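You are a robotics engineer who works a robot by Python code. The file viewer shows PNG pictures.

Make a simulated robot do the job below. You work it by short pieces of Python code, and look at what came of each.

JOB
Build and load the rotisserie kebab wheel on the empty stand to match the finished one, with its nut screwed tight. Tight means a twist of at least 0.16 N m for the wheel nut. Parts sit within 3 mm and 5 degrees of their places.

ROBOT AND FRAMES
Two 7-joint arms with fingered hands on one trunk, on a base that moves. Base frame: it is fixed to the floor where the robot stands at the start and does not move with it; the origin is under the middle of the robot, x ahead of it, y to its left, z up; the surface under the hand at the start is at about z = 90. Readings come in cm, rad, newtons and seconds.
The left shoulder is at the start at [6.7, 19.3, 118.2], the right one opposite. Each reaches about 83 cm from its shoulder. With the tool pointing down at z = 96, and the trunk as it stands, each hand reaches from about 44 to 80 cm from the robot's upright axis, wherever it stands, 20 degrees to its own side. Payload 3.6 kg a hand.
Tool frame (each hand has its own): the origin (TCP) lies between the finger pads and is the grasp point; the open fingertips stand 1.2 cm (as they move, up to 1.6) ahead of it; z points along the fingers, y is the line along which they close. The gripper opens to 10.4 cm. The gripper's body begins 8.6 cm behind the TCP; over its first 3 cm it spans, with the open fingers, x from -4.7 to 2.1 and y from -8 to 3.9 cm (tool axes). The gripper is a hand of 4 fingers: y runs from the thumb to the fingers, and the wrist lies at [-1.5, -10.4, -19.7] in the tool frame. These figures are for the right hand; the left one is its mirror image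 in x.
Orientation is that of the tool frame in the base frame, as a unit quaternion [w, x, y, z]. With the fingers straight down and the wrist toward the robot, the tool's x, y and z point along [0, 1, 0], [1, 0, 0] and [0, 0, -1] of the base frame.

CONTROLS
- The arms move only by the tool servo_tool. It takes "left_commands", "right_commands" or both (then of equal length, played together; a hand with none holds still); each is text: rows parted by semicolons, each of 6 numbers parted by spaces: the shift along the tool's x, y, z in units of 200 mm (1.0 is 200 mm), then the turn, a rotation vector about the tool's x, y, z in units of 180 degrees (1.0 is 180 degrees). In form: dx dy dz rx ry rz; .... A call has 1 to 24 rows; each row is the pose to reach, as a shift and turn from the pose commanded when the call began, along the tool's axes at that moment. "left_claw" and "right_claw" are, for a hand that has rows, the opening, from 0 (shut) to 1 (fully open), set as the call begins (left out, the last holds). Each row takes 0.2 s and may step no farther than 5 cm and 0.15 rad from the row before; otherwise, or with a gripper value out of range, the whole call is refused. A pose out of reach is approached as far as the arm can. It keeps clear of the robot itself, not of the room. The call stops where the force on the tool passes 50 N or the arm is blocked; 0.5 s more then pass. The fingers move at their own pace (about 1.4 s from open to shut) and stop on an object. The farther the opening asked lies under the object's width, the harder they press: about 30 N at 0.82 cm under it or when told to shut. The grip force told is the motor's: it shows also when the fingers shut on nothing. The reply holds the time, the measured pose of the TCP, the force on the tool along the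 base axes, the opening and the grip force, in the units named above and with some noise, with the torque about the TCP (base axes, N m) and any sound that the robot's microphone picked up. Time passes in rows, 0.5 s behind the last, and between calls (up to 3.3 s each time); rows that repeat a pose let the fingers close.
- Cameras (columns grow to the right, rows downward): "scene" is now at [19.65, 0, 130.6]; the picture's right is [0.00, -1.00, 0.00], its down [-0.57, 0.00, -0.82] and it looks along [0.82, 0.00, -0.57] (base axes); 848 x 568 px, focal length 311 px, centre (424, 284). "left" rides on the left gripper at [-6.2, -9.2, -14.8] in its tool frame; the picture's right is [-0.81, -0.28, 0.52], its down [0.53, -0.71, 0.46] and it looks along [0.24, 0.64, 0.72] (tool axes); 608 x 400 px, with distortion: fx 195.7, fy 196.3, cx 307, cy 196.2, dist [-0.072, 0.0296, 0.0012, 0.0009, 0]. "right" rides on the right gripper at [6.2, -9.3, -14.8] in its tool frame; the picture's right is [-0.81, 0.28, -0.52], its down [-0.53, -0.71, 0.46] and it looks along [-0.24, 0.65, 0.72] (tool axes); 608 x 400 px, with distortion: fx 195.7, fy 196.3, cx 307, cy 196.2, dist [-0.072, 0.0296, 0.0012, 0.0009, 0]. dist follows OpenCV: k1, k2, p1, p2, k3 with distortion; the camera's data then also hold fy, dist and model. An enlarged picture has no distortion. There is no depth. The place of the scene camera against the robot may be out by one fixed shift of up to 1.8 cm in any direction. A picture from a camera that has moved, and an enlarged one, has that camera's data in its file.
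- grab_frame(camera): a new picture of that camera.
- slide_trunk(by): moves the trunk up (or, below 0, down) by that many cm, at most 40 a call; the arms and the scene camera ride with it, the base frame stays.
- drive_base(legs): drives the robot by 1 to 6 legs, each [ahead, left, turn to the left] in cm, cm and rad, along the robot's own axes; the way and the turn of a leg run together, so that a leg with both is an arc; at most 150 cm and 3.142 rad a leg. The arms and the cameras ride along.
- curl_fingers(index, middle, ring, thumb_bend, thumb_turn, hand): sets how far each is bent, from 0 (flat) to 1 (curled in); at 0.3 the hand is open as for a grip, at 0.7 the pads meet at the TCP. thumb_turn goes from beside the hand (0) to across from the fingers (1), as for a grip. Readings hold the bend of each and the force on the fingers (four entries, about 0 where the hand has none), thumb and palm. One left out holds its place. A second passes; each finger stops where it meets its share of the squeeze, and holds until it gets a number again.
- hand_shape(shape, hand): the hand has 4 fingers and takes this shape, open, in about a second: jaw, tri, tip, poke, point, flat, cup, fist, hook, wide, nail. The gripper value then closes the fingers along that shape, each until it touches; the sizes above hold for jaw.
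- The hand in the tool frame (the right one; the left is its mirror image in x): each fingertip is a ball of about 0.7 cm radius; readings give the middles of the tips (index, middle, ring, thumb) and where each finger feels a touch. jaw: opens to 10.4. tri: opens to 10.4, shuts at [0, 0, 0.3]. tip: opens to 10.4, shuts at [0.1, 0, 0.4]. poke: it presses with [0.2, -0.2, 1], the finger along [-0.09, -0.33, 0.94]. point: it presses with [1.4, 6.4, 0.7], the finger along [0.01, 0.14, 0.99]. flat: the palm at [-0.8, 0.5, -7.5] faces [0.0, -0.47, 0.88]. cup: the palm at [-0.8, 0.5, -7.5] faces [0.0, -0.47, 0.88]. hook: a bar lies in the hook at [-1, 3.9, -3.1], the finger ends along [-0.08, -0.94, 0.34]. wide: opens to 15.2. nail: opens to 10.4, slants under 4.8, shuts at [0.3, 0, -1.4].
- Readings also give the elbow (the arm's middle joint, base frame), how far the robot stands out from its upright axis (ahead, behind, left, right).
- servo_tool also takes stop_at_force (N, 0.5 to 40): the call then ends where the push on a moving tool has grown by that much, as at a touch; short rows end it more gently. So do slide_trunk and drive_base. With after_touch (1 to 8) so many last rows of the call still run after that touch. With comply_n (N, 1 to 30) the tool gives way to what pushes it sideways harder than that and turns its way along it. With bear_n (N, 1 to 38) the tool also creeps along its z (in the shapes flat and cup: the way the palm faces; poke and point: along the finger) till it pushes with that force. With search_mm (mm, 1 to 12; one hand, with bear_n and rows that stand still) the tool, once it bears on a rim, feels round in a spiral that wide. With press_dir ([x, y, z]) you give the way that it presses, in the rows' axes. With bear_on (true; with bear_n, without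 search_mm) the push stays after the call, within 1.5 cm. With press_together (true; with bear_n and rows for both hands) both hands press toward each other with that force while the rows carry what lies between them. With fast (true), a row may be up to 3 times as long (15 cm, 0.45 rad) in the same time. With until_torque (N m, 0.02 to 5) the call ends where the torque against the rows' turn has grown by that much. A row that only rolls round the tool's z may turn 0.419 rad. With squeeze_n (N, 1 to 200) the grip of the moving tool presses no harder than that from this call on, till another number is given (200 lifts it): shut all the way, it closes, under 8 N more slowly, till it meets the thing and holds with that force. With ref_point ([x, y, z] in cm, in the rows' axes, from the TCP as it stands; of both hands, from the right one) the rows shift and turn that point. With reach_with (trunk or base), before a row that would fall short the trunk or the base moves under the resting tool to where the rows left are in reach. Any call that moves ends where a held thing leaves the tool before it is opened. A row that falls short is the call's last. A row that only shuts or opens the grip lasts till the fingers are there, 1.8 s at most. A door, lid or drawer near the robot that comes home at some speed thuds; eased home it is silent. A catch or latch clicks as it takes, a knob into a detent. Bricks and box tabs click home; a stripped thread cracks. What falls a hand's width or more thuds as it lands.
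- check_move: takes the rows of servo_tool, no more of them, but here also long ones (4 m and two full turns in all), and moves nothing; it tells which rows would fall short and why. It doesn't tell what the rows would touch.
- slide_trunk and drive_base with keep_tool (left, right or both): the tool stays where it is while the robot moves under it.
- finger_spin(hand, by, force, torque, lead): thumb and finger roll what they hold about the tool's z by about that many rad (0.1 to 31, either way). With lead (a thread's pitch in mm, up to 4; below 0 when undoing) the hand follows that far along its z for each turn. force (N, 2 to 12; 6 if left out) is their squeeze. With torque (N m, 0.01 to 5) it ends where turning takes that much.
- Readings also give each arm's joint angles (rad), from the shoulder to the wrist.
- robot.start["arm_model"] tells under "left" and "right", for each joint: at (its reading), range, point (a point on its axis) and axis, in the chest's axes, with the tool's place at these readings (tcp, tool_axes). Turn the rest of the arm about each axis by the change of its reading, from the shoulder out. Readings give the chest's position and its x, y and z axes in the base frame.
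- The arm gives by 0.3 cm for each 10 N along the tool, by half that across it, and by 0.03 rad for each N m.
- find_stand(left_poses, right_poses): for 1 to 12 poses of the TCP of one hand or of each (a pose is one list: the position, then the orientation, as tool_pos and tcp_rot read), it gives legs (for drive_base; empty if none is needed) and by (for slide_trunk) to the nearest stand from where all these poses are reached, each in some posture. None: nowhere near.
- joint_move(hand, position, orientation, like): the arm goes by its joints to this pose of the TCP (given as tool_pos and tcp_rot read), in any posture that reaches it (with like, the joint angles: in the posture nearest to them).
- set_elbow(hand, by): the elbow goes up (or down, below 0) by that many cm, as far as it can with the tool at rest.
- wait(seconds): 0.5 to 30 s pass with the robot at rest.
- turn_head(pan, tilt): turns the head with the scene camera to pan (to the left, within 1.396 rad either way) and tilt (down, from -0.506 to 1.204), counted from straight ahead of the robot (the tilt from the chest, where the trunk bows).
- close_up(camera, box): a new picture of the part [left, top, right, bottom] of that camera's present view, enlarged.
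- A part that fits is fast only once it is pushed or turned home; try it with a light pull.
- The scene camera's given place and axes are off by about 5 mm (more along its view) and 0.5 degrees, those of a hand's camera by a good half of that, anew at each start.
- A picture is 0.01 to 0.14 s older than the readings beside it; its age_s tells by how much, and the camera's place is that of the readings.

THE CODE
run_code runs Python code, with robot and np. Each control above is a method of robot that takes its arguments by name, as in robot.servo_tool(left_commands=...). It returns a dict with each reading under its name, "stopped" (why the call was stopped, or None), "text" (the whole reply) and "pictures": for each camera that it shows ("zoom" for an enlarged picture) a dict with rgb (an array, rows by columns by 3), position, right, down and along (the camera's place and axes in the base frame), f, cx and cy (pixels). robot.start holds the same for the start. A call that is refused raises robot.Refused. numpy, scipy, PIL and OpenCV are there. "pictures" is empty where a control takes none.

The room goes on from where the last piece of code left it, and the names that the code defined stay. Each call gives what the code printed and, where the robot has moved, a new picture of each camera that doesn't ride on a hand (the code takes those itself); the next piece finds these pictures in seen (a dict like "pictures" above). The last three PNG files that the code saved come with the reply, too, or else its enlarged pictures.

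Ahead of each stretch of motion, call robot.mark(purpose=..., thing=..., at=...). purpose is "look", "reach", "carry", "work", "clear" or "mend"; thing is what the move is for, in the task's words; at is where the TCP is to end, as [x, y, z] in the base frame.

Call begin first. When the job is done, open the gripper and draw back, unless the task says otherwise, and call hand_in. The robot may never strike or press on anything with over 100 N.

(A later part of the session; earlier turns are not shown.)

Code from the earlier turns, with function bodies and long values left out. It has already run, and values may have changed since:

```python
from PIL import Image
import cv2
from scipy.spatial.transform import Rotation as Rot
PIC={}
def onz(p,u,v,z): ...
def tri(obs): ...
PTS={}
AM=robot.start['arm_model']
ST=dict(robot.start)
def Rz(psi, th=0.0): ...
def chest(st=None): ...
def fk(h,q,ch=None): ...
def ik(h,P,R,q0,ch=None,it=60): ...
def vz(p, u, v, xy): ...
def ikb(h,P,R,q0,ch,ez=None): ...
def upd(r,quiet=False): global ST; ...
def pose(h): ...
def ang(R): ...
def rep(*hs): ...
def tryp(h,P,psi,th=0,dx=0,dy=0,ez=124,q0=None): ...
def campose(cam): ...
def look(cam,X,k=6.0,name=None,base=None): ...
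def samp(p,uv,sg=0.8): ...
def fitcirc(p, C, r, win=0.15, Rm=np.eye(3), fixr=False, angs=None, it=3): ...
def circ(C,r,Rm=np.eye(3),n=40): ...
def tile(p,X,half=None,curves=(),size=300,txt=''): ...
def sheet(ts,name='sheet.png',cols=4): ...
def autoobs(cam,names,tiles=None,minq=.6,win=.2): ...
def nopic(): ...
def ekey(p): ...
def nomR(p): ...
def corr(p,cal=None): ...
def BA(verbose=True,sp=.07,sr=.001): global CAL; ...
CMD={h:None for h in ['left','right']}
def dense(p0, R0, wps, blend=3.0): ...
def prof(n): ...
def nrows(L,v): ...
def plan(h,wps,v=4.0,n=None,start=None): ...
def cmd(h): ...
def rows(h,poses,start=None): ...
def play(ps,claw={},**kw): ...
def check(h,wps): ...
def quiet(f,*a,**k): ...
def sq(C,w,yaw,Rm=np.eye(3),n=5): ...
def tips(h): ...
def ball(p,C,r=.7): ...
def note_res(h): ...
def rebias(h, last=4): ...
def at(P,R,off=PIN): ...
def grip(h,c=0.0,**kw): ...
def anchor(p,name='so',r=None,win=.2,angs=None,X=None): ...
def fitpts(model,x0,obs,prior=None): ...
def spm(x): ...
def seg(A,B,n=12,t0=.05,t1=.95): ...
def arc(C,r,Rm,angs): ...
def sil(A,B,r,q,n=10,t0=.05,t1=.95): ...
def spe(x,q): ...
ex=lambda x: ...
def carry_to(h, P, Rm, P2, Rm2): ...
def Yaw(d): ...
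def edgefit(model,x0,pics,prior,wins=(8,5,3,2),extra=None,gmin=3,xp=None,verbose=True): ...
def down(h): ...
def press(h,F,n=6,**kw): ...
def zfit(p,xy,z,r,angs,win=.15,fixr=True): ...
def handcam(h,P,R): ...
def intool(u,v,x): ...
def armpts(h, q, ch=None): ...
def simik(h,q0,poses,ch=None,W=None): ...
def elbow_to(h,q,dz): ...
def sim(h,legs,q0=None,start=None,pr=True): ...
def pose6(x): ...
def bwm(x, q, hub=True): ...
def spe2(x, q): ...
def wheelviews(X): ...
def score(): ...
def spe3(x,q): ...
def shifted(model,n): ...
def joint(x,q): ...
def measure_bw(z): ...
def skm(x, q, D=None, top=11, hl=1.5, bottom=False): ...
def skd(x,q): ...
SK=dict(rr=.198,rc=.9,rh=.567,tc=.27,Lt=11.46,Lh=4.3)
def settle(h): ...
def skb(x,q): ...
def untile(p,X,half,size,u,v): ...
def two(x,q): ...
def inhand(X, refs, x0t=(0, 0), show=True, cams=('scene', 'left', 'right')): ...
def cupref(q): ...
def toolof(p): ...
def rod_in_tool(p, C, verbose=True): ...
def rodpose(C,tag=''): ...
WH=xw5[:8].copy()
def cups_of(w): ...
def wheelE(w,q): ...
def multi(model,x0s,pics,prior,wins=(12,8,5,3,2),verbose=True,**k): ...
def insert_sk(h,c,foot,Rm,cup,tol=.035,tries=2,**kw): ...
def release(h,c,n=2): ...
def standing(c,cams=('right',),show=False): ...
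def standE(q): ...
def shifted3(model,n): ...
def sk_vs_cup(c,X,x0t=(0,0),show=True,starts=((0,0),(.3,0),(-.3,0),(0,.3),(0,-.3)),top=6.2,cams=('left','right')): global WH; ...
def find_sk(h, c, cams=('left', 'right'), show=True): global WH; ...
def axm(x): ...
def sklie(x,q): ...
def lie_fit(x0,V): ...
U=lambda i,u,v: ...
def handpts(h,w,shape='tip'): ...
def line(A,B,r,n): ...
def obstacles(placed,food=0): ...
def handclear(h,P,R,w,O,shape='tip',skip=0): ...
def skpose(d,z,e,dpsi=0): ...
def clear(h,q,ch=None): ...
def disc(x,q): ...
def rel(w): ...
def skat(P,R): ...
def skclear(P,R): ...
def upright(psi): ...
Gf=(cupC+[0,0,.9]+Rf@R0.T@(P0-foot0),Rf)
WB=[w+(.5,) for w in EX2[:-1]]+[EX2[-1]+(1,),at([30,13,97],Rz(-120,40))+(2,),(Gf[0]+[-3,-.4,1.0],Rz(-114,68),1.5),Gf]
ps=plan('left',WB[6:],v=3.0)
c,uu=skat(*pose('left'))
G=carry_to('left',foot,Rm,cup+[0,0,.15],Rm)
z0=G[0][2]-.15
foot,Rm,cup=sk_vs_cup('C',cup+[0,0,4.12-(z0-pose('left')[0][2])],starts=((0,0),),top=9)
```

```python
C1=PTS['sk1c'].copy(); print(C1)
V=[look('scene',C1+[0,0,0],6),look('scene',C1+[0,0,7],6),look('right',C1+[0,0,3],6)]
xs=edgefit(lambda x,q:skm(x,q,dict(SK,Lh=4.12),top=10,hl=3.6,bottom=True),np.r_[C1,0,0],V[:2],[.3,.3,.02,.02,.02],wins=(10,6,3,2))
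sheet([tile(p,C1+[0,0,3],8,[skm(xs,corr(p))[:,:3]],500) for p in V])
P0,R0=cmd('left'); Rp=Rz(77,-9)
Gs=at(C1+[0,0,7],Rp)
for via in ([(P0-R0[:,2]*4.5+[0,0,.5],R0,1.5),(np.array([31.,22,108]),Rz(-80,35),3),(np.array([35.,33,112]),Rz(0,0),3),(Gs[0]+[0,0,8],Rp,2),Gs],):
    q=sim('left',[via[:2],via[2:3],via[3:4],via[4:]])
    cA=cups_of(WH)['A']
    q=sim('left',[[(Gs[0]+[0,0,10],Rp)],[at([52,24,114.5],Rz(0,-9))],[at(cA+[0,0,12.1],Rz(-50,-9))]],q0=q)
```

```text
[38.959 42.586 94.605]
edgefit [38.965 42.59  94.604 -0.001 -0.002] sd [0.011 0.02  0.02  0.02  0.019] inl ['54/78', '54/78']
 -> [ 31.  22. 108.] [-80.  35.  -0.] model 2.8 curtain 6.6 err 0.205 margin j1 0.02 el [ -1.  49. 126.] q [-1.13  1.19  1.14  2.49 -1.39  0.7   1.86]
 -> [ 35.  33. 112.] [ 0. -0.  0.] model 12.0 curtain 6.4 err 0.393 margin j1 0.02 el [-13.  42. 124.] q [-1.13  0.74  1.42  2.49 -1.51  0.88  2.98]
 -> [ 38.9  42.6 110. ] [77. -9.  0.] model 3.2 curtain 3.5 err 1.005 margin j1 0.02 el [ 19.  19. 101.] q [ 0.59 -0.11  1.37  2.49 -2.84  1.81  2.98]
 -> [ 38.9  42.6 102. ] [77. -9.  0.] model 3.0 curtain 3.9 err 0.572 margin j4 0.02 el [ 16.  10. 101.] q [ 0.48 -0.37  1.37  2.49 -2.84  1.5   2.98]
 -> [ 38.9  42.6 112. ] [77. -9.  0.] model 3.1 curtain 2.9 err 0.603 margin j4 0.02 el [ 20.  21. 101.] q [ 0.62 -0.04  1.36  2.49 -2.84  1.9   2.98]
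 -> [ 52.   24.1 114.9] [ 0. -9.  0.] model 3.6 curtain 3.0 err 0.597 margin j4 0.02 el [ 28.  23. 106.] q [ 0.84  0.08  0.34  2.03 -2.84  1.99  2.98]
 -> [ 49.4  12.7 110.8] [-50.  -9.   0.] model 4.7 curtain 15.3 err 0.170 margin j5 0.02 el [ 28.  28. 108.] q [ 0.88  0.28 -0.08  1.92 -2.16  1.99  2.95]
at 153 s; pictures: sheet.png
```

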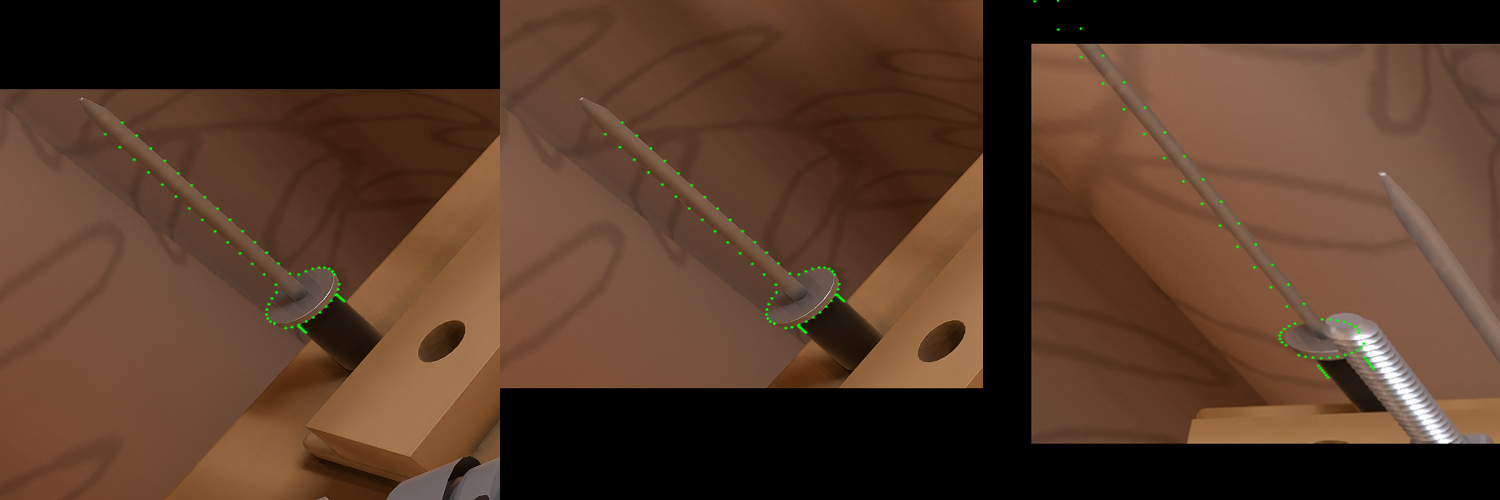

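```python
qB=np.array([-0.47,1.94,0.45,2.3,1.16,-0.52,0.92])
Gpre=(Gs[0]+[0,0,7.5],Rp)
qg=sim('left',[[(np.array([42.,32,114]),Rz(20,-9))],[Gpre]],q0=qB)
q2=sim('left',[[Gs],[(Gs[0]+[0,0,10],Rp)],[at([52,24,114.5],Rz(0,-9))],[at(cA+[0,0,12.1],Rz(-50,-9))]],q0=qg)
Gout=(P0-R0[:,2]*5+[0,0,2],R0)
qo=sim('left',[[Gout]])
O=obstacles('BCD'); O=np.vstack([O,line(C1-[0,0,4],C1+[0,0,11.5],.3,25)])
for s in np.linspace(0,1,13):
    qq=qo+(qg-qo)*s; P,R,J=fk('left',qq)[:3]; print(P.round(1),ang(R).round(),np.round(clear('left',qq),1),handclear('left',P,R,2,O)[::3],J[3].round())
nopic()
```

```text
 -> [ 42.  32. 114.] [20. -9.  0.] model 3.7 curtain 3.1 err 0.000 margin j4 0.11 el [  9.  50. 126.] q [-0.08  1.43  0.52  2.4   1.12 -1.41  1.16]
 -> [ 38.9  42.6 109.5] [77. -9.  0.] model 10.0 curtain 3.6 err 0.001 margin j4 0.08 el [  9.  50. 126.] q [-0.15  1.44  0.39  2.35  0.85 -1.84  1.99]
 -> [ 38.9  42.6 102. ] [77. -9.  0.] model 3.0 curtain 3.3 err 0.001 margin j4 0.17 el [  9.  50. 127.] q [-0.21  1.51  0.13  2.3   0.71 -1.61  2.18]
 -> [ 38.9  42.6 112. ] [77. -9.  0.] model 3.6 curtain 3.4 err 0.001 margin j6 0.12 el [  9.  50. 127.] q [-0.11  1.46  0.45  2.35  0.92 -1.88  1.97]
 -> [ 52.   24.1 114.9] [ 0. -9.  0.] model 12.4 curtain 3.1 err 0.001 margin j6 0.14 el [ 19.  45. 142.] q [-0.42  2.09  0.58  2.06  1.4  -0.75  1.07]
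 -> [ 49.4  12.7 110.8] [-50.  -9.   0.] model 7.6 curtain 4.8 err 0.001 margin j1 0.33 el [ 26.  43. 138.] q [-0.83  2.22  0.9   1.92  2.04 -0.62 -0.11]
 -> [ 33.1  16.6 101.8] [-112.   78.   -2.] model 3.1 curtain 9.6 err 0.001 margin j4 0.19 el [ -6.  45. 116.] q [-0.72  0.93  0.23  2.33 -0.73  0.56 -0.06]
[ 33.1  16.6 101.8] [-112.   78.   -2.] [ 5.5 10.6] (np.float64(3.98), np.float64(10.72)) [ -6.  45. 116.]
[ 37.4  19.5 103. ] [-99.  71. -10.] [6.9 9.6] (np.float64(2.02), np.float64(11.56)) [ -4.  45. 116.]
[ 41.   22.4 103.9] [-85.  63. -18.] [8.7 8.6] (np.float64(2.76), np.float64(12.22)) [ -3.  46. 117.]
[ 43.7  25.4 104.6] [-69.  52. -26.] [6.8 7.8] (np.float64(2.77), np.float64(12.7)) [ -1.  47. 117.]
[ 45.7  28.3 105.1] [-50.  39. -31.] [6.6 6.9] (np.float64(4.74), np.float64(13.03)) [  0.  47. 118.]
[ 47.   30.9 105.5] [-31.  25. -34.] [8.2 6.1] (np.float64(7.62), np.float64(13.29)) [  2.  48. 118.]
[ 47.7  33.3 105.7] [-11.  11. -33.] [7.5 5.6] (np.float64(7.65), np.float64(13.53)) [  3.  48. 119.]
[ 47.6  35.4 105.9] [  7.   1. -28.] [7.3 5.1] (np.float64(7.28), np.float64(13.82)) [  4.  49. 120.]
[ 47.   37.3 106.1] [ 23.  -7. -21.] [7.3 4.6] (np.float64(6.33), np.float64(14.23)) [  5.  49. 121.]
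[ 45.8  38.8 106.5] [ 37. -11. -14.] [7.2 4.1] (np.float64(5.05), np.float64(14.8)) [  6.  50. 122.]
[ 44.   40.2 107.1] [ 51. -13.  -7.] [7.5 3.9] (np.float64(4.05), np.float64(15.6)) [  7.  50. 123.]
[ 41.7  41.5 108.1] [ 64. -12.  -2.] [8.2 3.7] (np.float64(2.69), np.float64(16.7)) [  8.  50. 124.]
[ 38.9  42.6 109.5] [77. -9. -0.] [10.   3.6] (np.float64(2.48), np.float64(18.14)) [  9.  50. 126.]
at 153 s; pictures: none.png
```

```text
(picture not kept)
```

```python
Gpre=(Gs[0]+[0,0,9.0],Rp)
qg=ik('left',*Gpre,qg,None,40)[0]; print(qg.round(2),clear('left',qg))
for Gout in [(np.array([30.,21,104]),Rz(-105,70)),(np.array([31.,22,106]),Rz(-100,75)),(np.array([29.,19,106]),Rz(-112,60)),(np.array([31.,20,108]),Rz(-112,70))]:
    qo=sim('left',[[(P0-R0[:,2]*3+[0,0,.2],R0,1.5),Gout]])
    L=[]
    for s in np.linspace(0,1,21):
        qq=qo+(qg-qo)*s; P,R,J=fk('left',qq)[:3]; L.append([*clear('left',qq),handclear('left',P,R,4.6,O)[0]])
    print(np.min(L,0).round(1))
nopic()
```

```text
[-0.12  1.45  0.42  2.35  0.89 -1.87  1.98] (np.float64(11.444488216909198), np.float64(3.5977384931234866))
 -> [ 30.  21. 104.] [-105.   70.   -0.] model 2.8 curtain 9.8 err 0.001 margin j1 0.03 el [-10.  44. 123.] q [-1.13  0.89  0.63  2.47 -0.73  0.51  0.07]
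[8.2 3.6 4. ]
 -> [ 31.  22. 106.] [-100.   75.   -0.] model 2.8 curtain 9.7 err 0.005 margin j4 0.02 el [-12.  42. 121.] q [-1.08  0.78  0.63  2.49 -0.71  0.5   0.02]
[8.2 3.6 3.9]
 -> [ 29.  19. 106.] [-112.   60.   -0.] model 2.8 curtain 7.7 err 0.060 margin j1 0.02 el [ -7.  47. 124.] q [-1.13  1.    0.8   2.49 -0.88  0.65  0.47]
[10.2  3.6  2.9]
 -> [ 31.  20. 108.] [-112.   70.   -0.] model 2.8 curtain 9.0 err 0.010 margin j4 0.02 el [ -8.  46. 124.] q [-1.12  0.96  0.8   2.49 -0.72  0.62  0.23]
[10.   3.6  3.5]
at 153 s; pictures: none.png
```

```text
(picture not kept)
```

```python
Gout=(np.array([30.8,20.6,103.6]),Rz(-107,72))
W=[(P0-R0[:,2]*3+[0,0,.2],R0,1.5),Gout]
qo=sim('left',[W])
L=[]
for s in np.linspace(0,1,21):
    qq=qo+(qg-qo)*s; P,R,J=fk('left',qq)[:3]; L.append([*clear('left',qq),handclear('left',P,R,4.6,O)[0]])
print(np.min(L,0).round(1))
robot.mark(purpose='clear',thing='skewer',at=Gout[0].tolist())
release('left',.44,n=2)
r=play({'left':plan('left',W,v=3)})
qo=np.array(ST['left_joint angles'])
L=[]
for s in np.linspace(0,1,21):
    qq=qo+(qg-qo)*s; P,R,J=fk('left',qq)[:3]; L.append([*clear('left',qq),handclear('left',P,R,4.6,O)[0]])
print(np.min(L,0).round(1))
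def quat(R): q=Rot.from_matrix(R).as_quat(); return [q[3],q[0],q[1],q[2]]
if np.min(L)>2.5:
    robot.mark(purpose='reach',thing='skewer',at=Gpre[0].tolist())
    r=upd(robot.joint_move(hand='left',position=Gpre[0].tolist(),orientation=quat(Gpre[1]),like=qg.tolist())); CMD['left']=None
    print(r['text'])
p=look('left',C1+[0,0,6],2.5); print(rod_in_tool(p,C1),clear('left',ST['left_joint angles']))
sheet([tile(p,C1+[0,0,5],9,[],500),tile(look('scene',WH[:3]+[0,0,6],4),WH[:3]+[0,0,6],12,[],500)])
```

```text
-> [ 30.8  20.6 103.6] [-107.   72.   -0.] model 2.8 curtain 9.7 err 0.001 margin j4 0.08 el [ -9.  45. 121.] q [-1.04  0.9   0.56  2.43 -0.72  0.54  0.03]
[8.3 3.6 4. ]
l at [37.76 14.75 98.92] err [ 0.162 -0.013  0.151] rot err [ 0.2 -0.2  0.1] F [0.1, 0.1, 0.7] w 4.56 g 0.0 el [ -0.  45. 112.] q [-0.38  0.95 -0.08  2.19 -0.8   0.49 -0.  ]
["left joints allow a turn about the tool's z of: [0.349, -2.094]"]
l at [ 30.79  20.27 103.68] err [-0.01 -0.33  0.08] rot err [-0.1 -0.2 -0.4] F [-0.2, -0.5, 0.4] w 4.56 g 0.0 el [ -9.  45. 121.] q [-1.03  0.9   0.55  2.44 -0.73  0.54  0.04]
["left joints allow a turn about the tool's z of: [0.175, -2.443]"]
[8.4 3.6 4. ]
t: 159.0
left_tool_pos: [38.98, 42.59, 111.05]
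left_tcp_rot: [0.078, 0.113, 0.99, -0.008]
left_ft_force: [0.5, 0.8, 0.3]
left_moment: [0.0, 0.0, 0.0]
left_width: 4.58
left_grip_force: 0.1
left_shape: tip
left_bend: [0.52, 0.93, 0.95, 0.52, 1.0]
left_finger forces: [0.0, 0.0, 0.0, 0.0, 0.1, 0.1]
left_fingertips: [[-0.03, 3.01, 0.41], [0.85, -0.36, -4.7], [2.48, -0.71, -5.63], [-0.03, -3.14, 0.27]]
left_joint angles: [-0.225, 1.478, 0.518, 2.353, 0.908, -1.848, 1.998]
left_elbow: [8.99, 50.5, 127.16]
right_tool_pos: [56.05, -8.13, 112.02]
right_tcp_rot: [-0.115, 0.483, 0.866, 0.063]
right_ft_force: [0.6, 0.3, 0.1]
right_moment: [0.03, -0.02, 0.01]
right_width: 9.82
right_grip_force: 0.2
right_shape: tri
right_bend: [0.31, 0.3, 0.95, 0.33, 0.98]
right_finger forces: [0.0, 0.0, 0.1, 0.0, 0.0, 0.0]
right_fingertips: [[0.89, 5.69, 0.28], [-0.88, 5.91, 0.46], [-2.52, -0.72, -5.54], [-0.03, -5.99, 0.27]]
right_joint angles: [2.201, 0.745, -2.107, 1.731, -1.276, 0.604, -2.752]
right_elbow: [30.32, -38.86, 137.75]
trunk travel left (down, up): [-51.4, 2.2]
robot x, y, heading: [5.12, -0.0, -0.002]
stands out: [58.9, 26.0, 57.4, 46.3]
chest position: [5.32, -0.09, 129.8]
chest axes: [[0.9775, 0.0001, -0.211], [-0.0001, 1.0, 0.0], [0.211, 0.0, 0.9775]]
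head pan, tilt: [0.0, 0.606]
(array([-0.012,  0.04 ,  0.37 ]), ['53/67']) (np.float64(11.520933601694859), np.float64(3.631130474264097))
at 159 s; pictures: scene, sheet.png
```

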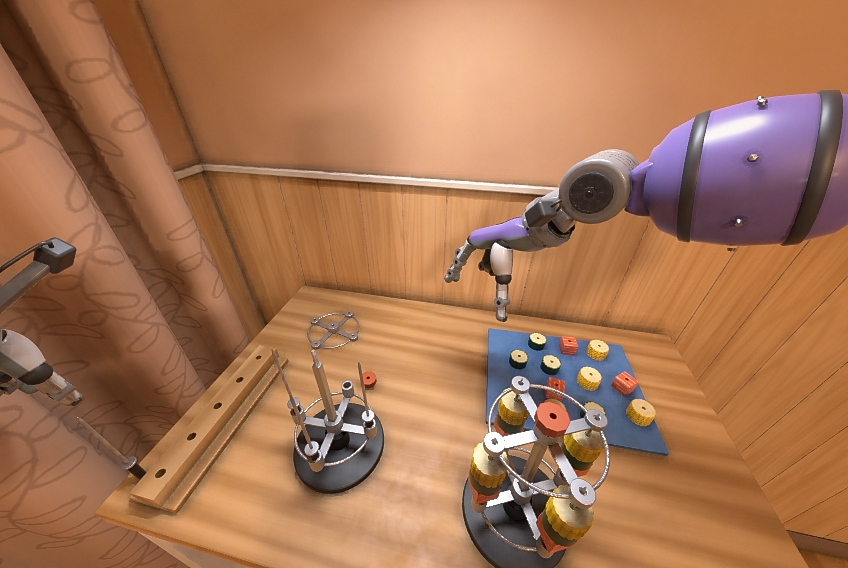

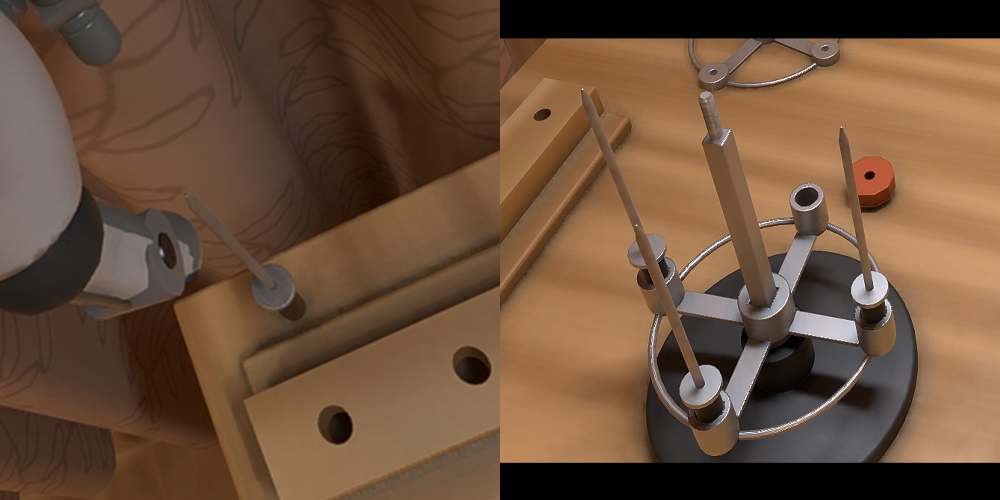

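```python
P1,R1=pose('left'); Gs=(np.r_[P1[:2],Gs[0][2]]+Rp@np.array([.125,.04,0])*[1,1,0],Rp)
robot.mark(purpose='reach',thing='skewer',at=Gs[0].tolist())
r=play({'left':plan('left',[Gs],v=2.2)})
p=look('left',Gs[0]-[0,0,3],3); print(rod_in_tool(p,C1),ST['left_fingertips'])
p2=look('scene',C1+[0,0,4],6)
sheet([tile(p,C1+[0,0,5],7,[skm(np.r_[C1,0,0],corr(p))[:,:3]],600),tile(p2,C1+[0,0,5],7,[skm(np.r_[C1,0,0],corr(p2))[:,:3]],600)])
```

```text
l at [ 38.8   42.72 101.82] err [-0.069  0.063 -0.15 ] rot err [-0.3  0.1  0.3] F [-0.3, 0.8, -0.2] w 4.58 g 0.1 el [ 10.  50. 127.] q [-0.34  1.54  0.26  2.3   0.72 -1.6   2.2 ]
["left joints allow a turn about the tool's z of: [4.712, -0.873]"]
(array([-0.138, -0.139,  0.37 ]), ['52/67']) [[-0.03, 3.01, 0.41], [0.85, -0.36, -4.7], [2.48, -0.71, -5.63], [-0.03, -3.14, 0.27]]
at 161 s; pictures: scene, sheet.png
```

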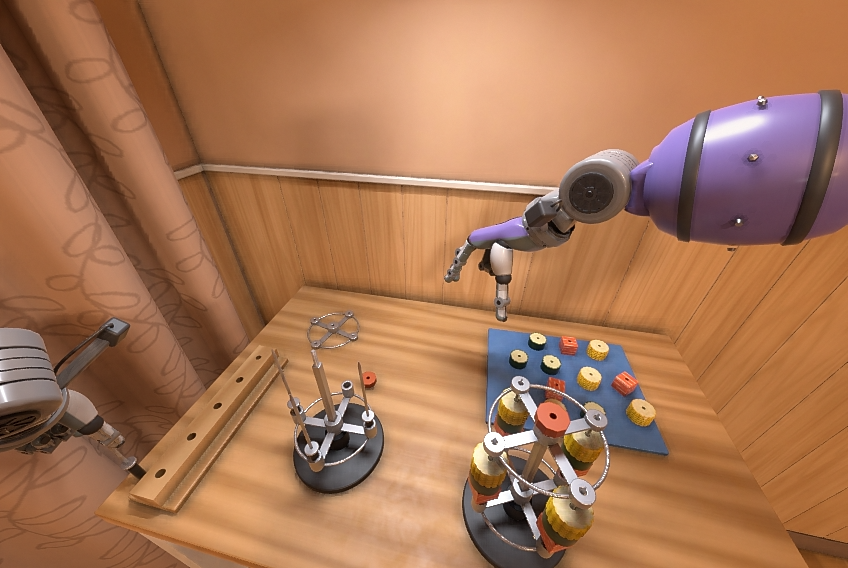

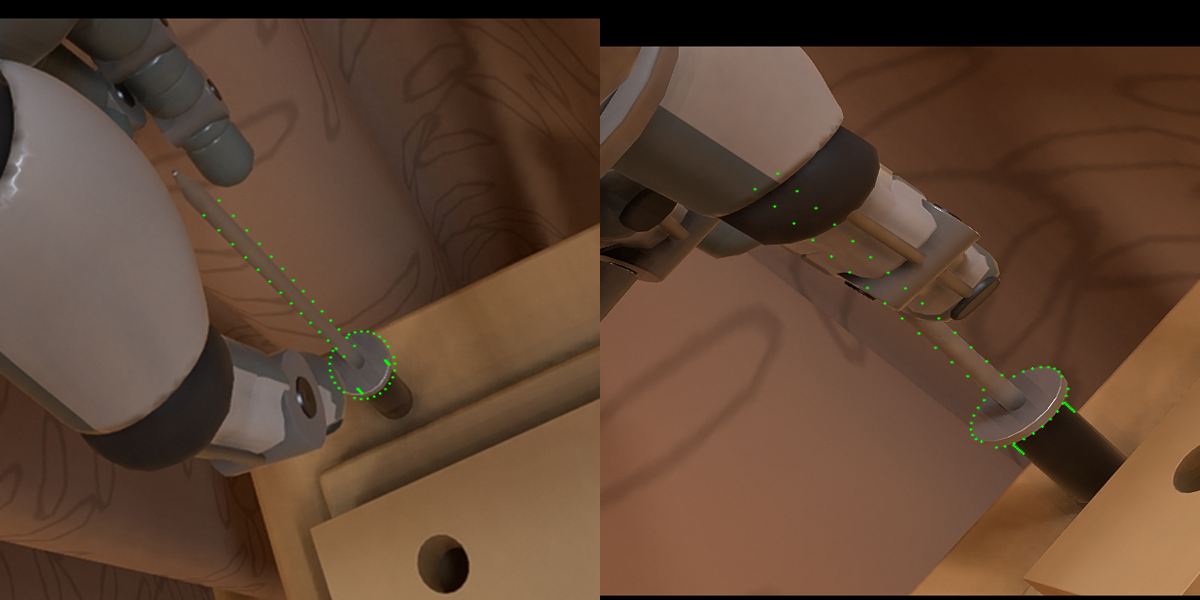

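```python
grip('left',.018,squeeze_n=9)
p=look('left',Gs[0]-[0,0,3],3); p2=look('scene',C1+[0,0,4],6)
print(rod_in_tool(p,C1))
sheet([tile(p,C1+[0,0,5],7,[skm(np.r_[C1,0,0],corr(p))[:,:3]],600),tile(p2,C1+[0,0,5],7,[skm(np.r_[C1,0,0],corr(p2))[:,:3]],600)])
```

```text
l at [ 38.79  42.7  101.84] err [-0.079  0.043 -0.13 ] rot err [-0.2  0.1  0.2] F [-0.2, -0.6, 0.9] w 0.07 g 9.2 el [  9.  51. 128.] q [-0.34  1.53  0.26  2.3   0.72 -1.6   2.2 ]
["left joints allow a turn about the tool's z of: [4.712, -0.873]"]
tips [[-0.18, 0.41, 0.42], [0.96, -0.29, -5.43], [2.53, -0.75, -6.14], [0.11, -0.91, 0.19]] ff [8.1, 0.0, 0.0, 0.1, 8.1, 0.0]
(array([-0.123, -0.446,  0.37 ]), ['34/67'])
at 163 s; pictures: scene, sheet.png
```

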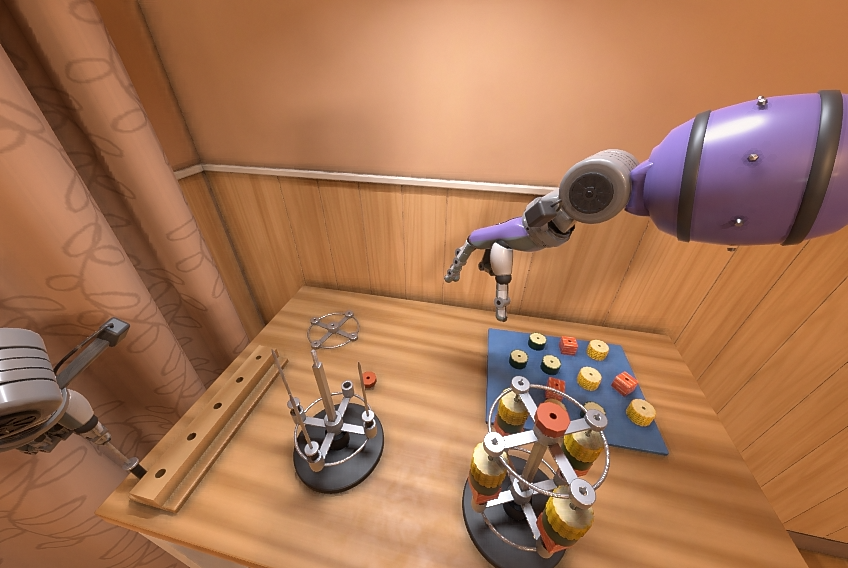

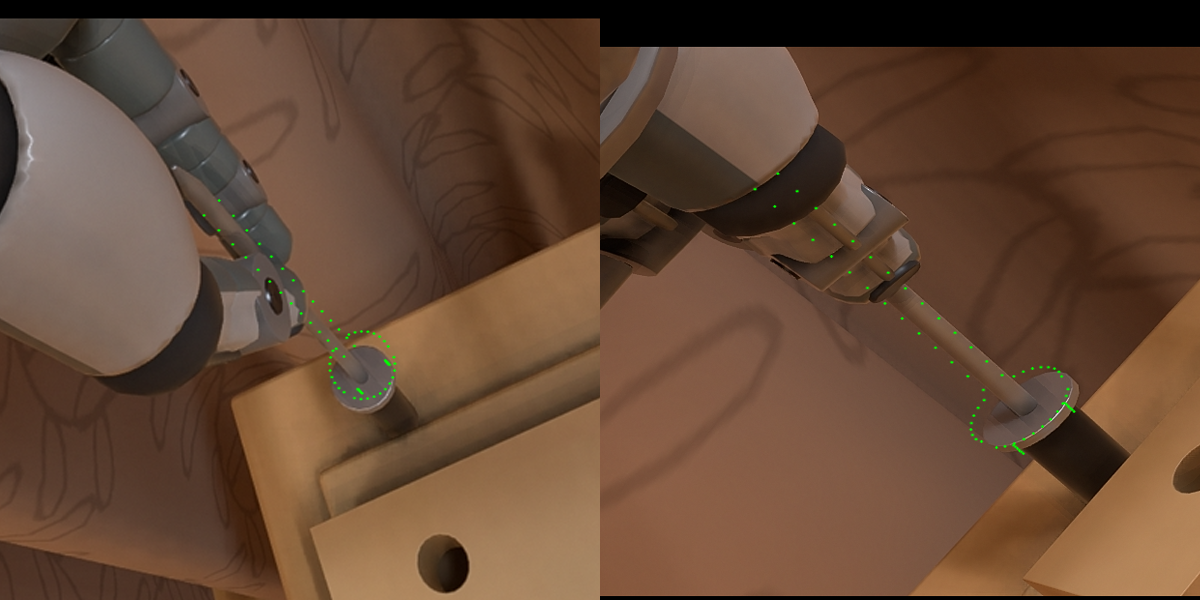

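```python
O=obstacles('BCD'); cA=cups_of(WH)['A']; RA=Rz(-45,-9)
GA=at(cA+[0,0,12.3],RA); GA=(GA[0]+RA@np.array([.1,.3,0]),RA)
P0,R0=cmd('left')
W=[(P0+[0,0,10],R0,3),at([52.5,25,114.5],Rz(5,-9))+(3,),(GA[0]+[.3,1.5,2.5],Rz(-40,-9),1.5),GA]
ps=plan('left',W,v=2.0)
print(min(handclear('left',P,R,.4,O)[0] for P,R in ps), handclear('left',GA[0]-[0,0,3.5],RA,2,O))
q=sim('left',[W,[(GA[0]-[0,0,3.5],RA)]])
robot.mark(purpose='carry',thing='skewer',at=GA[0].tolist())
r=play({'left':plan('left',W,v=2.9)}); print(ST['left_finger forces'],ST['left_fingertips'])
foot,Rm,cup,good=find_sk('left','A')
```

```text
3.38 (np.float64(2.66), [0.0, -2.9, -1.8], [43.7, 13.7, 109.4], np.float64(16.2))
 -> [ 49.7  12.6 111. ] [-45.  -9.   0.] model 3.6 curtain 3.1 err 0.001 margin j4 0.16 el [ 26.  43. 139.] q [-0.79  2.23  0.87  1.95  1.93 -0.58  0.07]
 -> [ 49.7  12.6 107.5] [-45.  -9.   0.] model 4.5 curtain 6.2 err 0.000 margin j1 0.30 el [ 27.  42. 138.] q [-0.86  2.25  0.83  1.95  1.87 -0.5   0.08]
l at [ 49.68  12.42 111.09] err [-0.043 -0.136  0.06 ] rot err [-0.2  0.2  0.2] F [-0.3, 0.2, 0.6] w 0.07 g 9.2 el [ 26.  43. 139.] q [-0.77  2.23  0.86  1.96  1.94 -0.58  0.08]
["left joints allow a turn about the tool's z of: [1.396, -1.745]"]
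[8.1, 0.0, 0.0, 0.0, 7.9, 0.1] [[-0.18, 0.41, 0.42], [0.87, -0.22, -5.89], [2.57, -0.44, -6.56], [0.03, -0.91, 0.33]]
t 169.9 foot-cup [-0.443  0.317  1.293] tilt [2.128 2.11 ] wheel [43.74  13.71  95.908  0.118 -0.105 79.318] ['70/78', '62/78', '62/78', '74/78'] good 0.86 ff [8.1, 0.0, 0.0, 0.0, 7.9, 0.1]
at 170 s; pictures: scene, sheet.png
```

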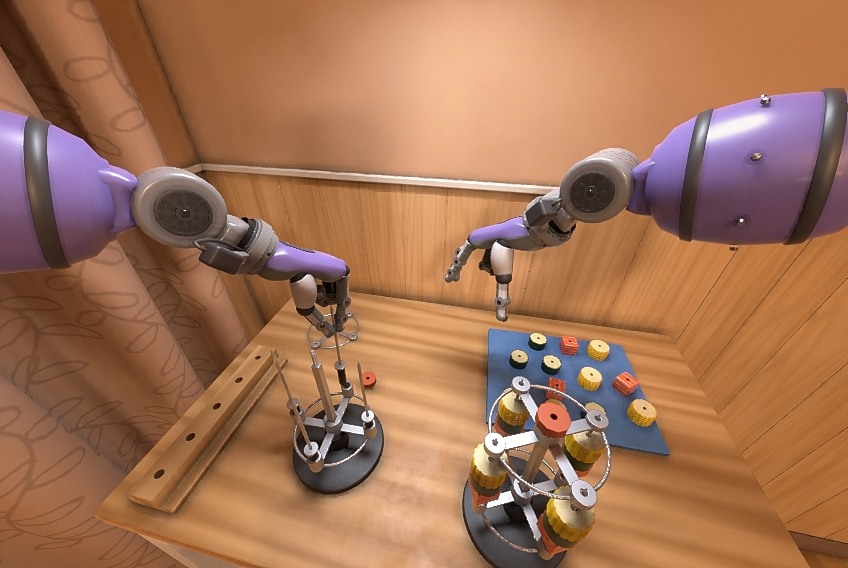

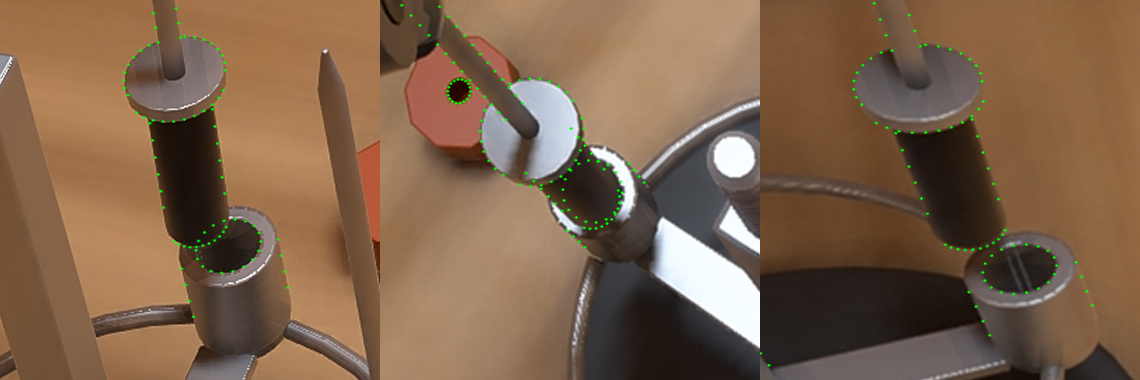

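```python
z0=insert_sk('left','A',foot,Rm,cup)
foot,Rm,cup=sk_vs_cup('A',cup+[0,0,4.12-(z0-pose('left')[0][2])],starts=((0,0),))
```

```text
l at [ 49.63  12.58 109.92] err [-0.117 -0.083 -0.094] rot err [-0.   0.2  0.2] F [0.2, -0.7, -0.9] w 0.07 g 8.7 el [ 26.  43. 138.] q [-0.79  2.2   0.84  1.98  1.9  -0.51  0.07]
["left joints allow a turn about the tool's z of: [1.571, 0.0]"]
foot-cup [-0.065  0.076  0.278] tilt [0.181 0.458] wheel [43.74  13.715 95.905  0.145 -0.151 79.34 ] scene shift [ 0.011 -0.004  0.003] ['119/245', '80/245', '177/245', '133/245', '165/245', '153/245', '204/245']
l at [ 49.82  12.67 107.44] err [0.008 0.083 0.004] rot err [-0.   0.2  0.2] F [0.6, -0.6, 2.0] w 0.0 g 8.6 el [ 26.  43. 137.] q [-0.84  2.22  0.82  1.97  1.85 -0.45  0.08]
["left joints allow a turn about the tool's z of: [1.396, 0.0]"]
depth 2.295974651978483 [8.1, 0.1, 0.0, 0.0, 8.0, 0.1]
foot-cup [-0.085  0.037 -2.042] tilt [0.12 1.29] wheel [43.697 13.724 95.939  0.476  2.471 78.895] scene shift [-0.006 -0.001  0.016] ['142/245', '104/245', '193/245', '127/245', '171/245', '147/245', '194/245']
at 174 s; pictures: scene, sheet.png
```

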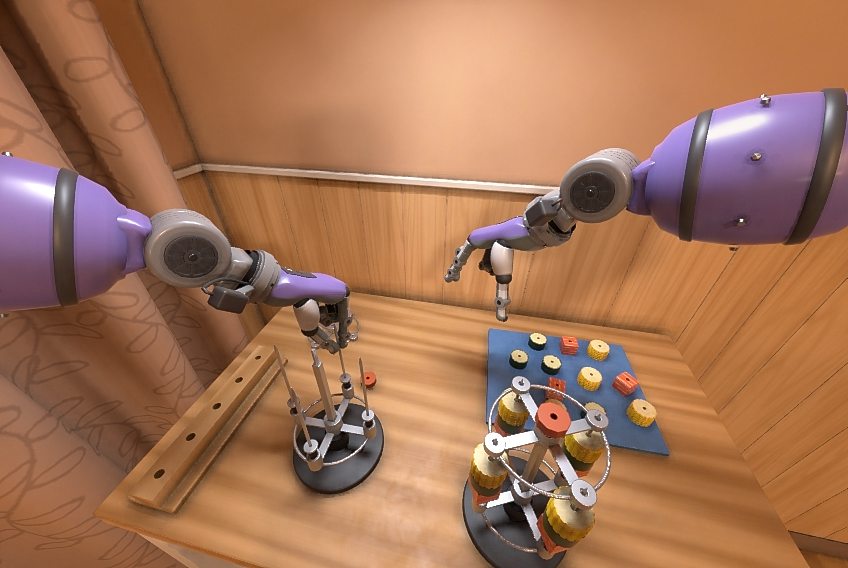

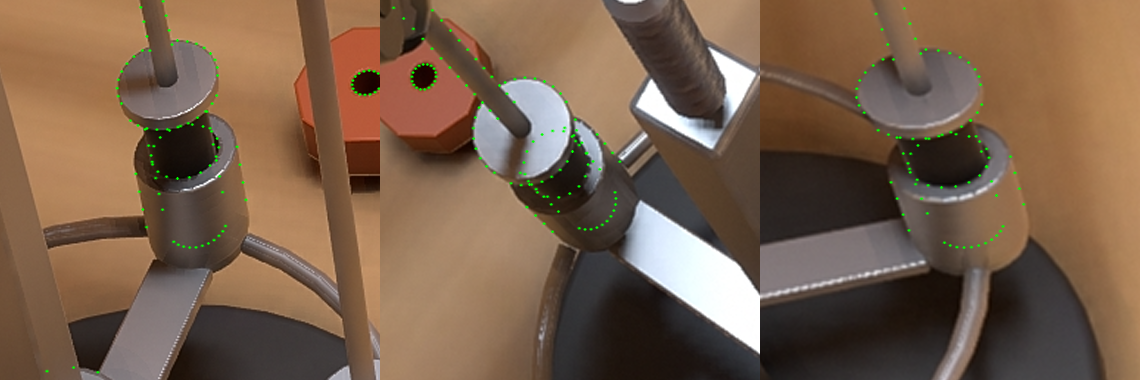

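```python
Bc=np.array([56.,-27,93])
F=[look('scene',Bc,4,'F_s'),look('left',Bc,3.2,'F_l'),look('right',Bc,2,'F_r')]
for p,n in zip(F,'abc'): Image.fromarray(cv2.resize(np.asarray(p['rgb']).astype(np.uint8),None,fx=1.5,fy=1.5,interpolation=cv2.INTER_CUBIC)).save(n+'.png')
print([np.asarray(p['rgb']).shape for p in F])
```

```text
[(568, 848, 3), (397, 608, 3), (397, 608, 3)]
at 174 s; pictures: a.png, b.png, c.png
```

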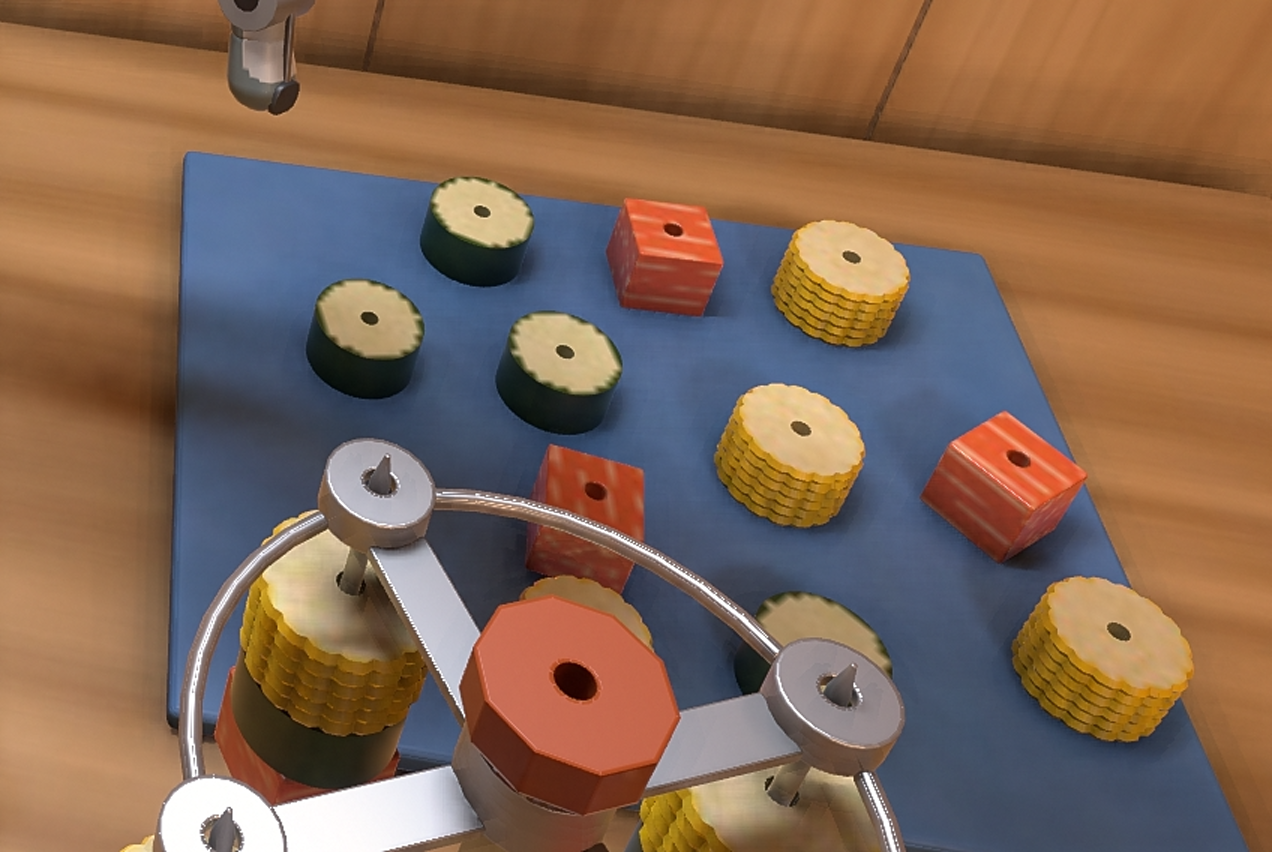

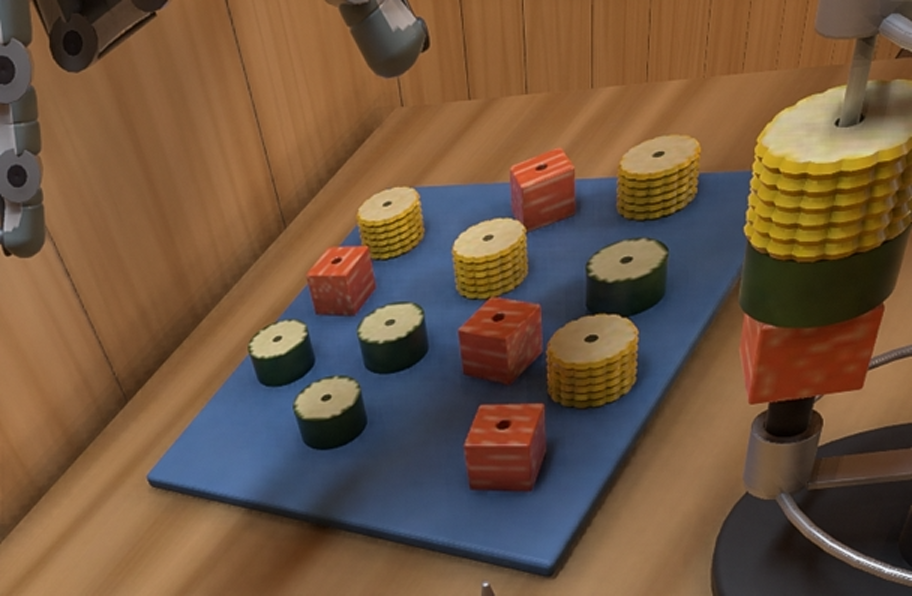

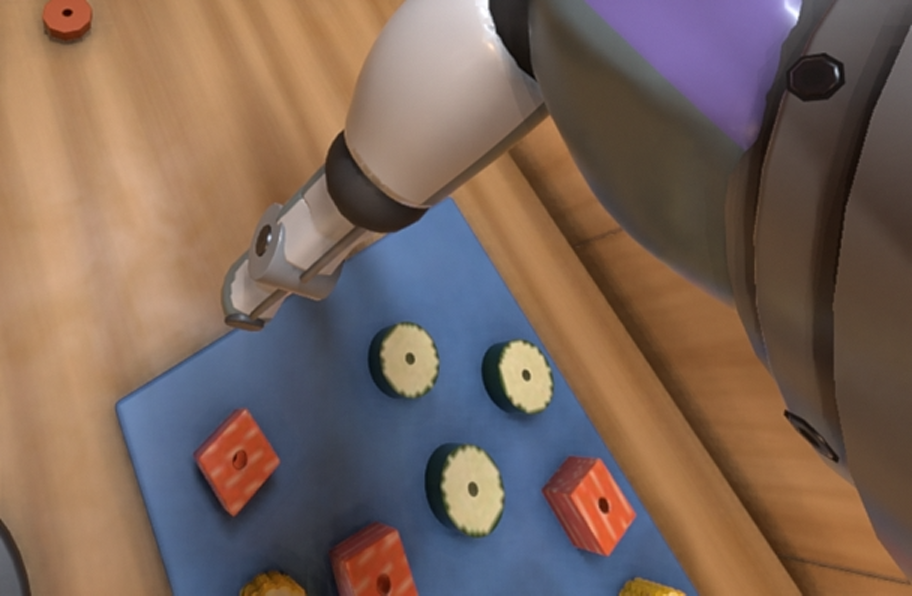

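```python
nopic()
```

```text
at 174 s; pictures: none.png
```

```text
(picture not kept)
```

```python
px={'F_s':dict(z1=(482,211),z2=(370,318),z3=(565,352),m1=(674,230),c1=(851,257),c2=(801,428),m3=(1019,459),c3=(1119,632),m2=(596,490)),
'F_l':dict(z1=(277,339),z2=(326,398),z3=(391,322),m1=(336,260),c1=(388,204),c2=(488,238),m3=(542,167),c3=(658,154),m2=(499,317),z4=(627,260),c4=(591,338),m4=(503,425)),
'F_r':dict(z2=(410,358),z1=(526,375),z3=(473,489),m1=(603,505),m4=(239,459),m2=(384,584))}
FD={}
for k in px['F_l']:
    ob=[(corr(PIC[n]),(d_[k][0]+.5)/1.5-.5,(d_[k][1]+.5)/1.5-.5) for n,d_ in px.items() if k in d_]
    if len(ob)>1: X,e=tri(ob)
    else: X,e=onz(*ob[0],dict(z=93.3,c=93.85,m=94.05)[k[0]]),0
    FD[k]=X; print(k,X,e)
def cubeE(x,q,w=2.8,h=2.8,rh=.27,n=7):
    # x: top centre(3), rx, ry, yaw ; visible edges only
    Rm=pose6(x[:6]); o=x[:3]; c=[o+Rm@np.array([a,b,0])*w/2 for a,b in((1,1),(-1,1),(-1,-1),(1,-1))]; dz=-Rm[:,2]*h; E=[]
    nr=[Rm[:,1],-Rm[:,0],-Rm[:,1],Rm[:,0]]; vis=[np.dot(q['position']-c[i],nr[i])>0 for i in range(4)] if q.get('_vis') is None else q['_vis']
    for i in range(4):
        E.append(seg(c[i],c[(i+1)%4],n,.12,.88))
    E.append(arc(o,rh,Rm,np.arange(0,360,30)))
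    return np.vstack(E)
def rndE(x,q,r,h,rh=.27):
    Rm=pose6(np.r_[x[:5],0]); o=x[:3]; a0=np.degrees(np.arctan2(*(q['position']-o)[1::-1]))
    return np.vstack([arc(o,r,Rm,a0+np.arange(0,360,12)),arc(o,rh,Rm,np.arange(0,360,30)),sil(o,o-Rm[:,2]*h,r,q,5,.15,.85),arc(o-Rm[:,2]*h,r,Rm,a0+np.arange(-60,61,15))])
ts=[]; FF={}
for k in sorted(FD):
    X=FD[k]; V=[look(c_,X-[0,0,1],6) for c_,n in(('scene','F_s'),('left','F_l'),('right','F_r')) if k in px[n] or (k=='c4' and c_=='right')]
    if k=='c4': V=V[:1]
    if k[0]=='m':
        m=shifted3(lambda x,q:cubeE(np.r_[x[:3],0,0,x[3]],q,x[4],rh=x[5]),6)
        x=multi(m,[np.r_[X,a,2.8,.27,np.zeros(9)] for a in range(-45,45,10)],V,[.2,.2,.15,20,.15,.05]+[.1]*6+[.03]*3,verbose=False)
    else:
        m=shifted3(lambda x,q:rndE(np.r_[x[:3],0,0],q,x[3],x[4],x[5]),6)
        x=edgefit(m,np.r_[X,1.8 if k[0]=='c' else 1.65,2.6 if k[0]=='c' else 2.1,.27,np.zeros(9)],V,[.2,.2,.15,.2,.2,.05]+[.1]*6+[.03]*3,verbose=False)
    FF[k]=x[:6]; print(k,x[:6],edgefit.inl); ts.append(tile(V[0],X-[0,0,1],3,[m(x,corr(V[0]))[:,:3]],300,k))
sheet(ts)
```

```text
z1 [ 65.284 -24.92   93.203] [0.079 0.017 0.076]
z2 [ 60.283 -19.596  93.173] [0.068 0.03  0.058]
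z3 [ 58.765 -25.702  93.221] [0.092 0.048 0.087]
m1 [ 63.597 -30.947  94.014] [0.064 0.028 0.06 ]
c1 [ 62.333 -36.548  93.909] [0.025 0.025]
c2 [ 55.159 -31.648  93.838] [0.008 0.008]
m3 [ 53.837 -37.726  94.026] [0.001 0.001]
c3 [ 48.116 -37.56   93.803] [0.025 0.025]
m2 [ 52.74  -24.391  93.967] [0.075 0.046 0.072]
z4 [ 47.963 -29.15   93.3  ] 0
c4 [ 48.17  -22.456  93.85 ] 0
m4 [ 50.477 -16.535  93.913] [0.019 0.019]
c1 [ 62.356 -36.587  93.902   1.757   2.473   0.275] ['49/61', '52/61']
c2 [ 55.146 -31.66   93.829   1.758   2.521   0.281] ['47/61', '50/61']
c3 [ 48.094 -37.561  93.788   1.766   2.476   0.285] ['49/61', '56/61']
c4 [ 48.157 -22.446  93.834   1.766   2.48    0.276] ['49/61']
m1 [ 63.564 -30.879  93.985  -9.501   2.764   0.305] ['40/40', '38/40', '38/40']
m2 [ 52.725 -24.317  93.941 -20.79    2.764   0.321] ['34/40', '39/40', '25/40']
m3 [ 53.859 -37.736  94.008  27.601   2.734   0.324] ['39/40', '37/40']
m4 [ 50.475 -16.586  93.912   0.59    2.781   0.3  ] ['38/40', '36/40']
z1 [ 65.261 -24.885  93.194   1.644   2.147   0.284] ['48/61', '47/61', '39/61']
z2 [ 60.241 -19.561  93.136   1.707   2.041   0.271] ['39/61', '42/61', '41/61']
z3 [ 58.758 -25.67   93.183   1.69    2.061   0.273] ['31/61', '42/61', '39/61']
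z4 [ 47.973 -29.147  93.3     1.648   2.099   0.277] ['48/61']
at 174 s; pictures: sheet.png
```

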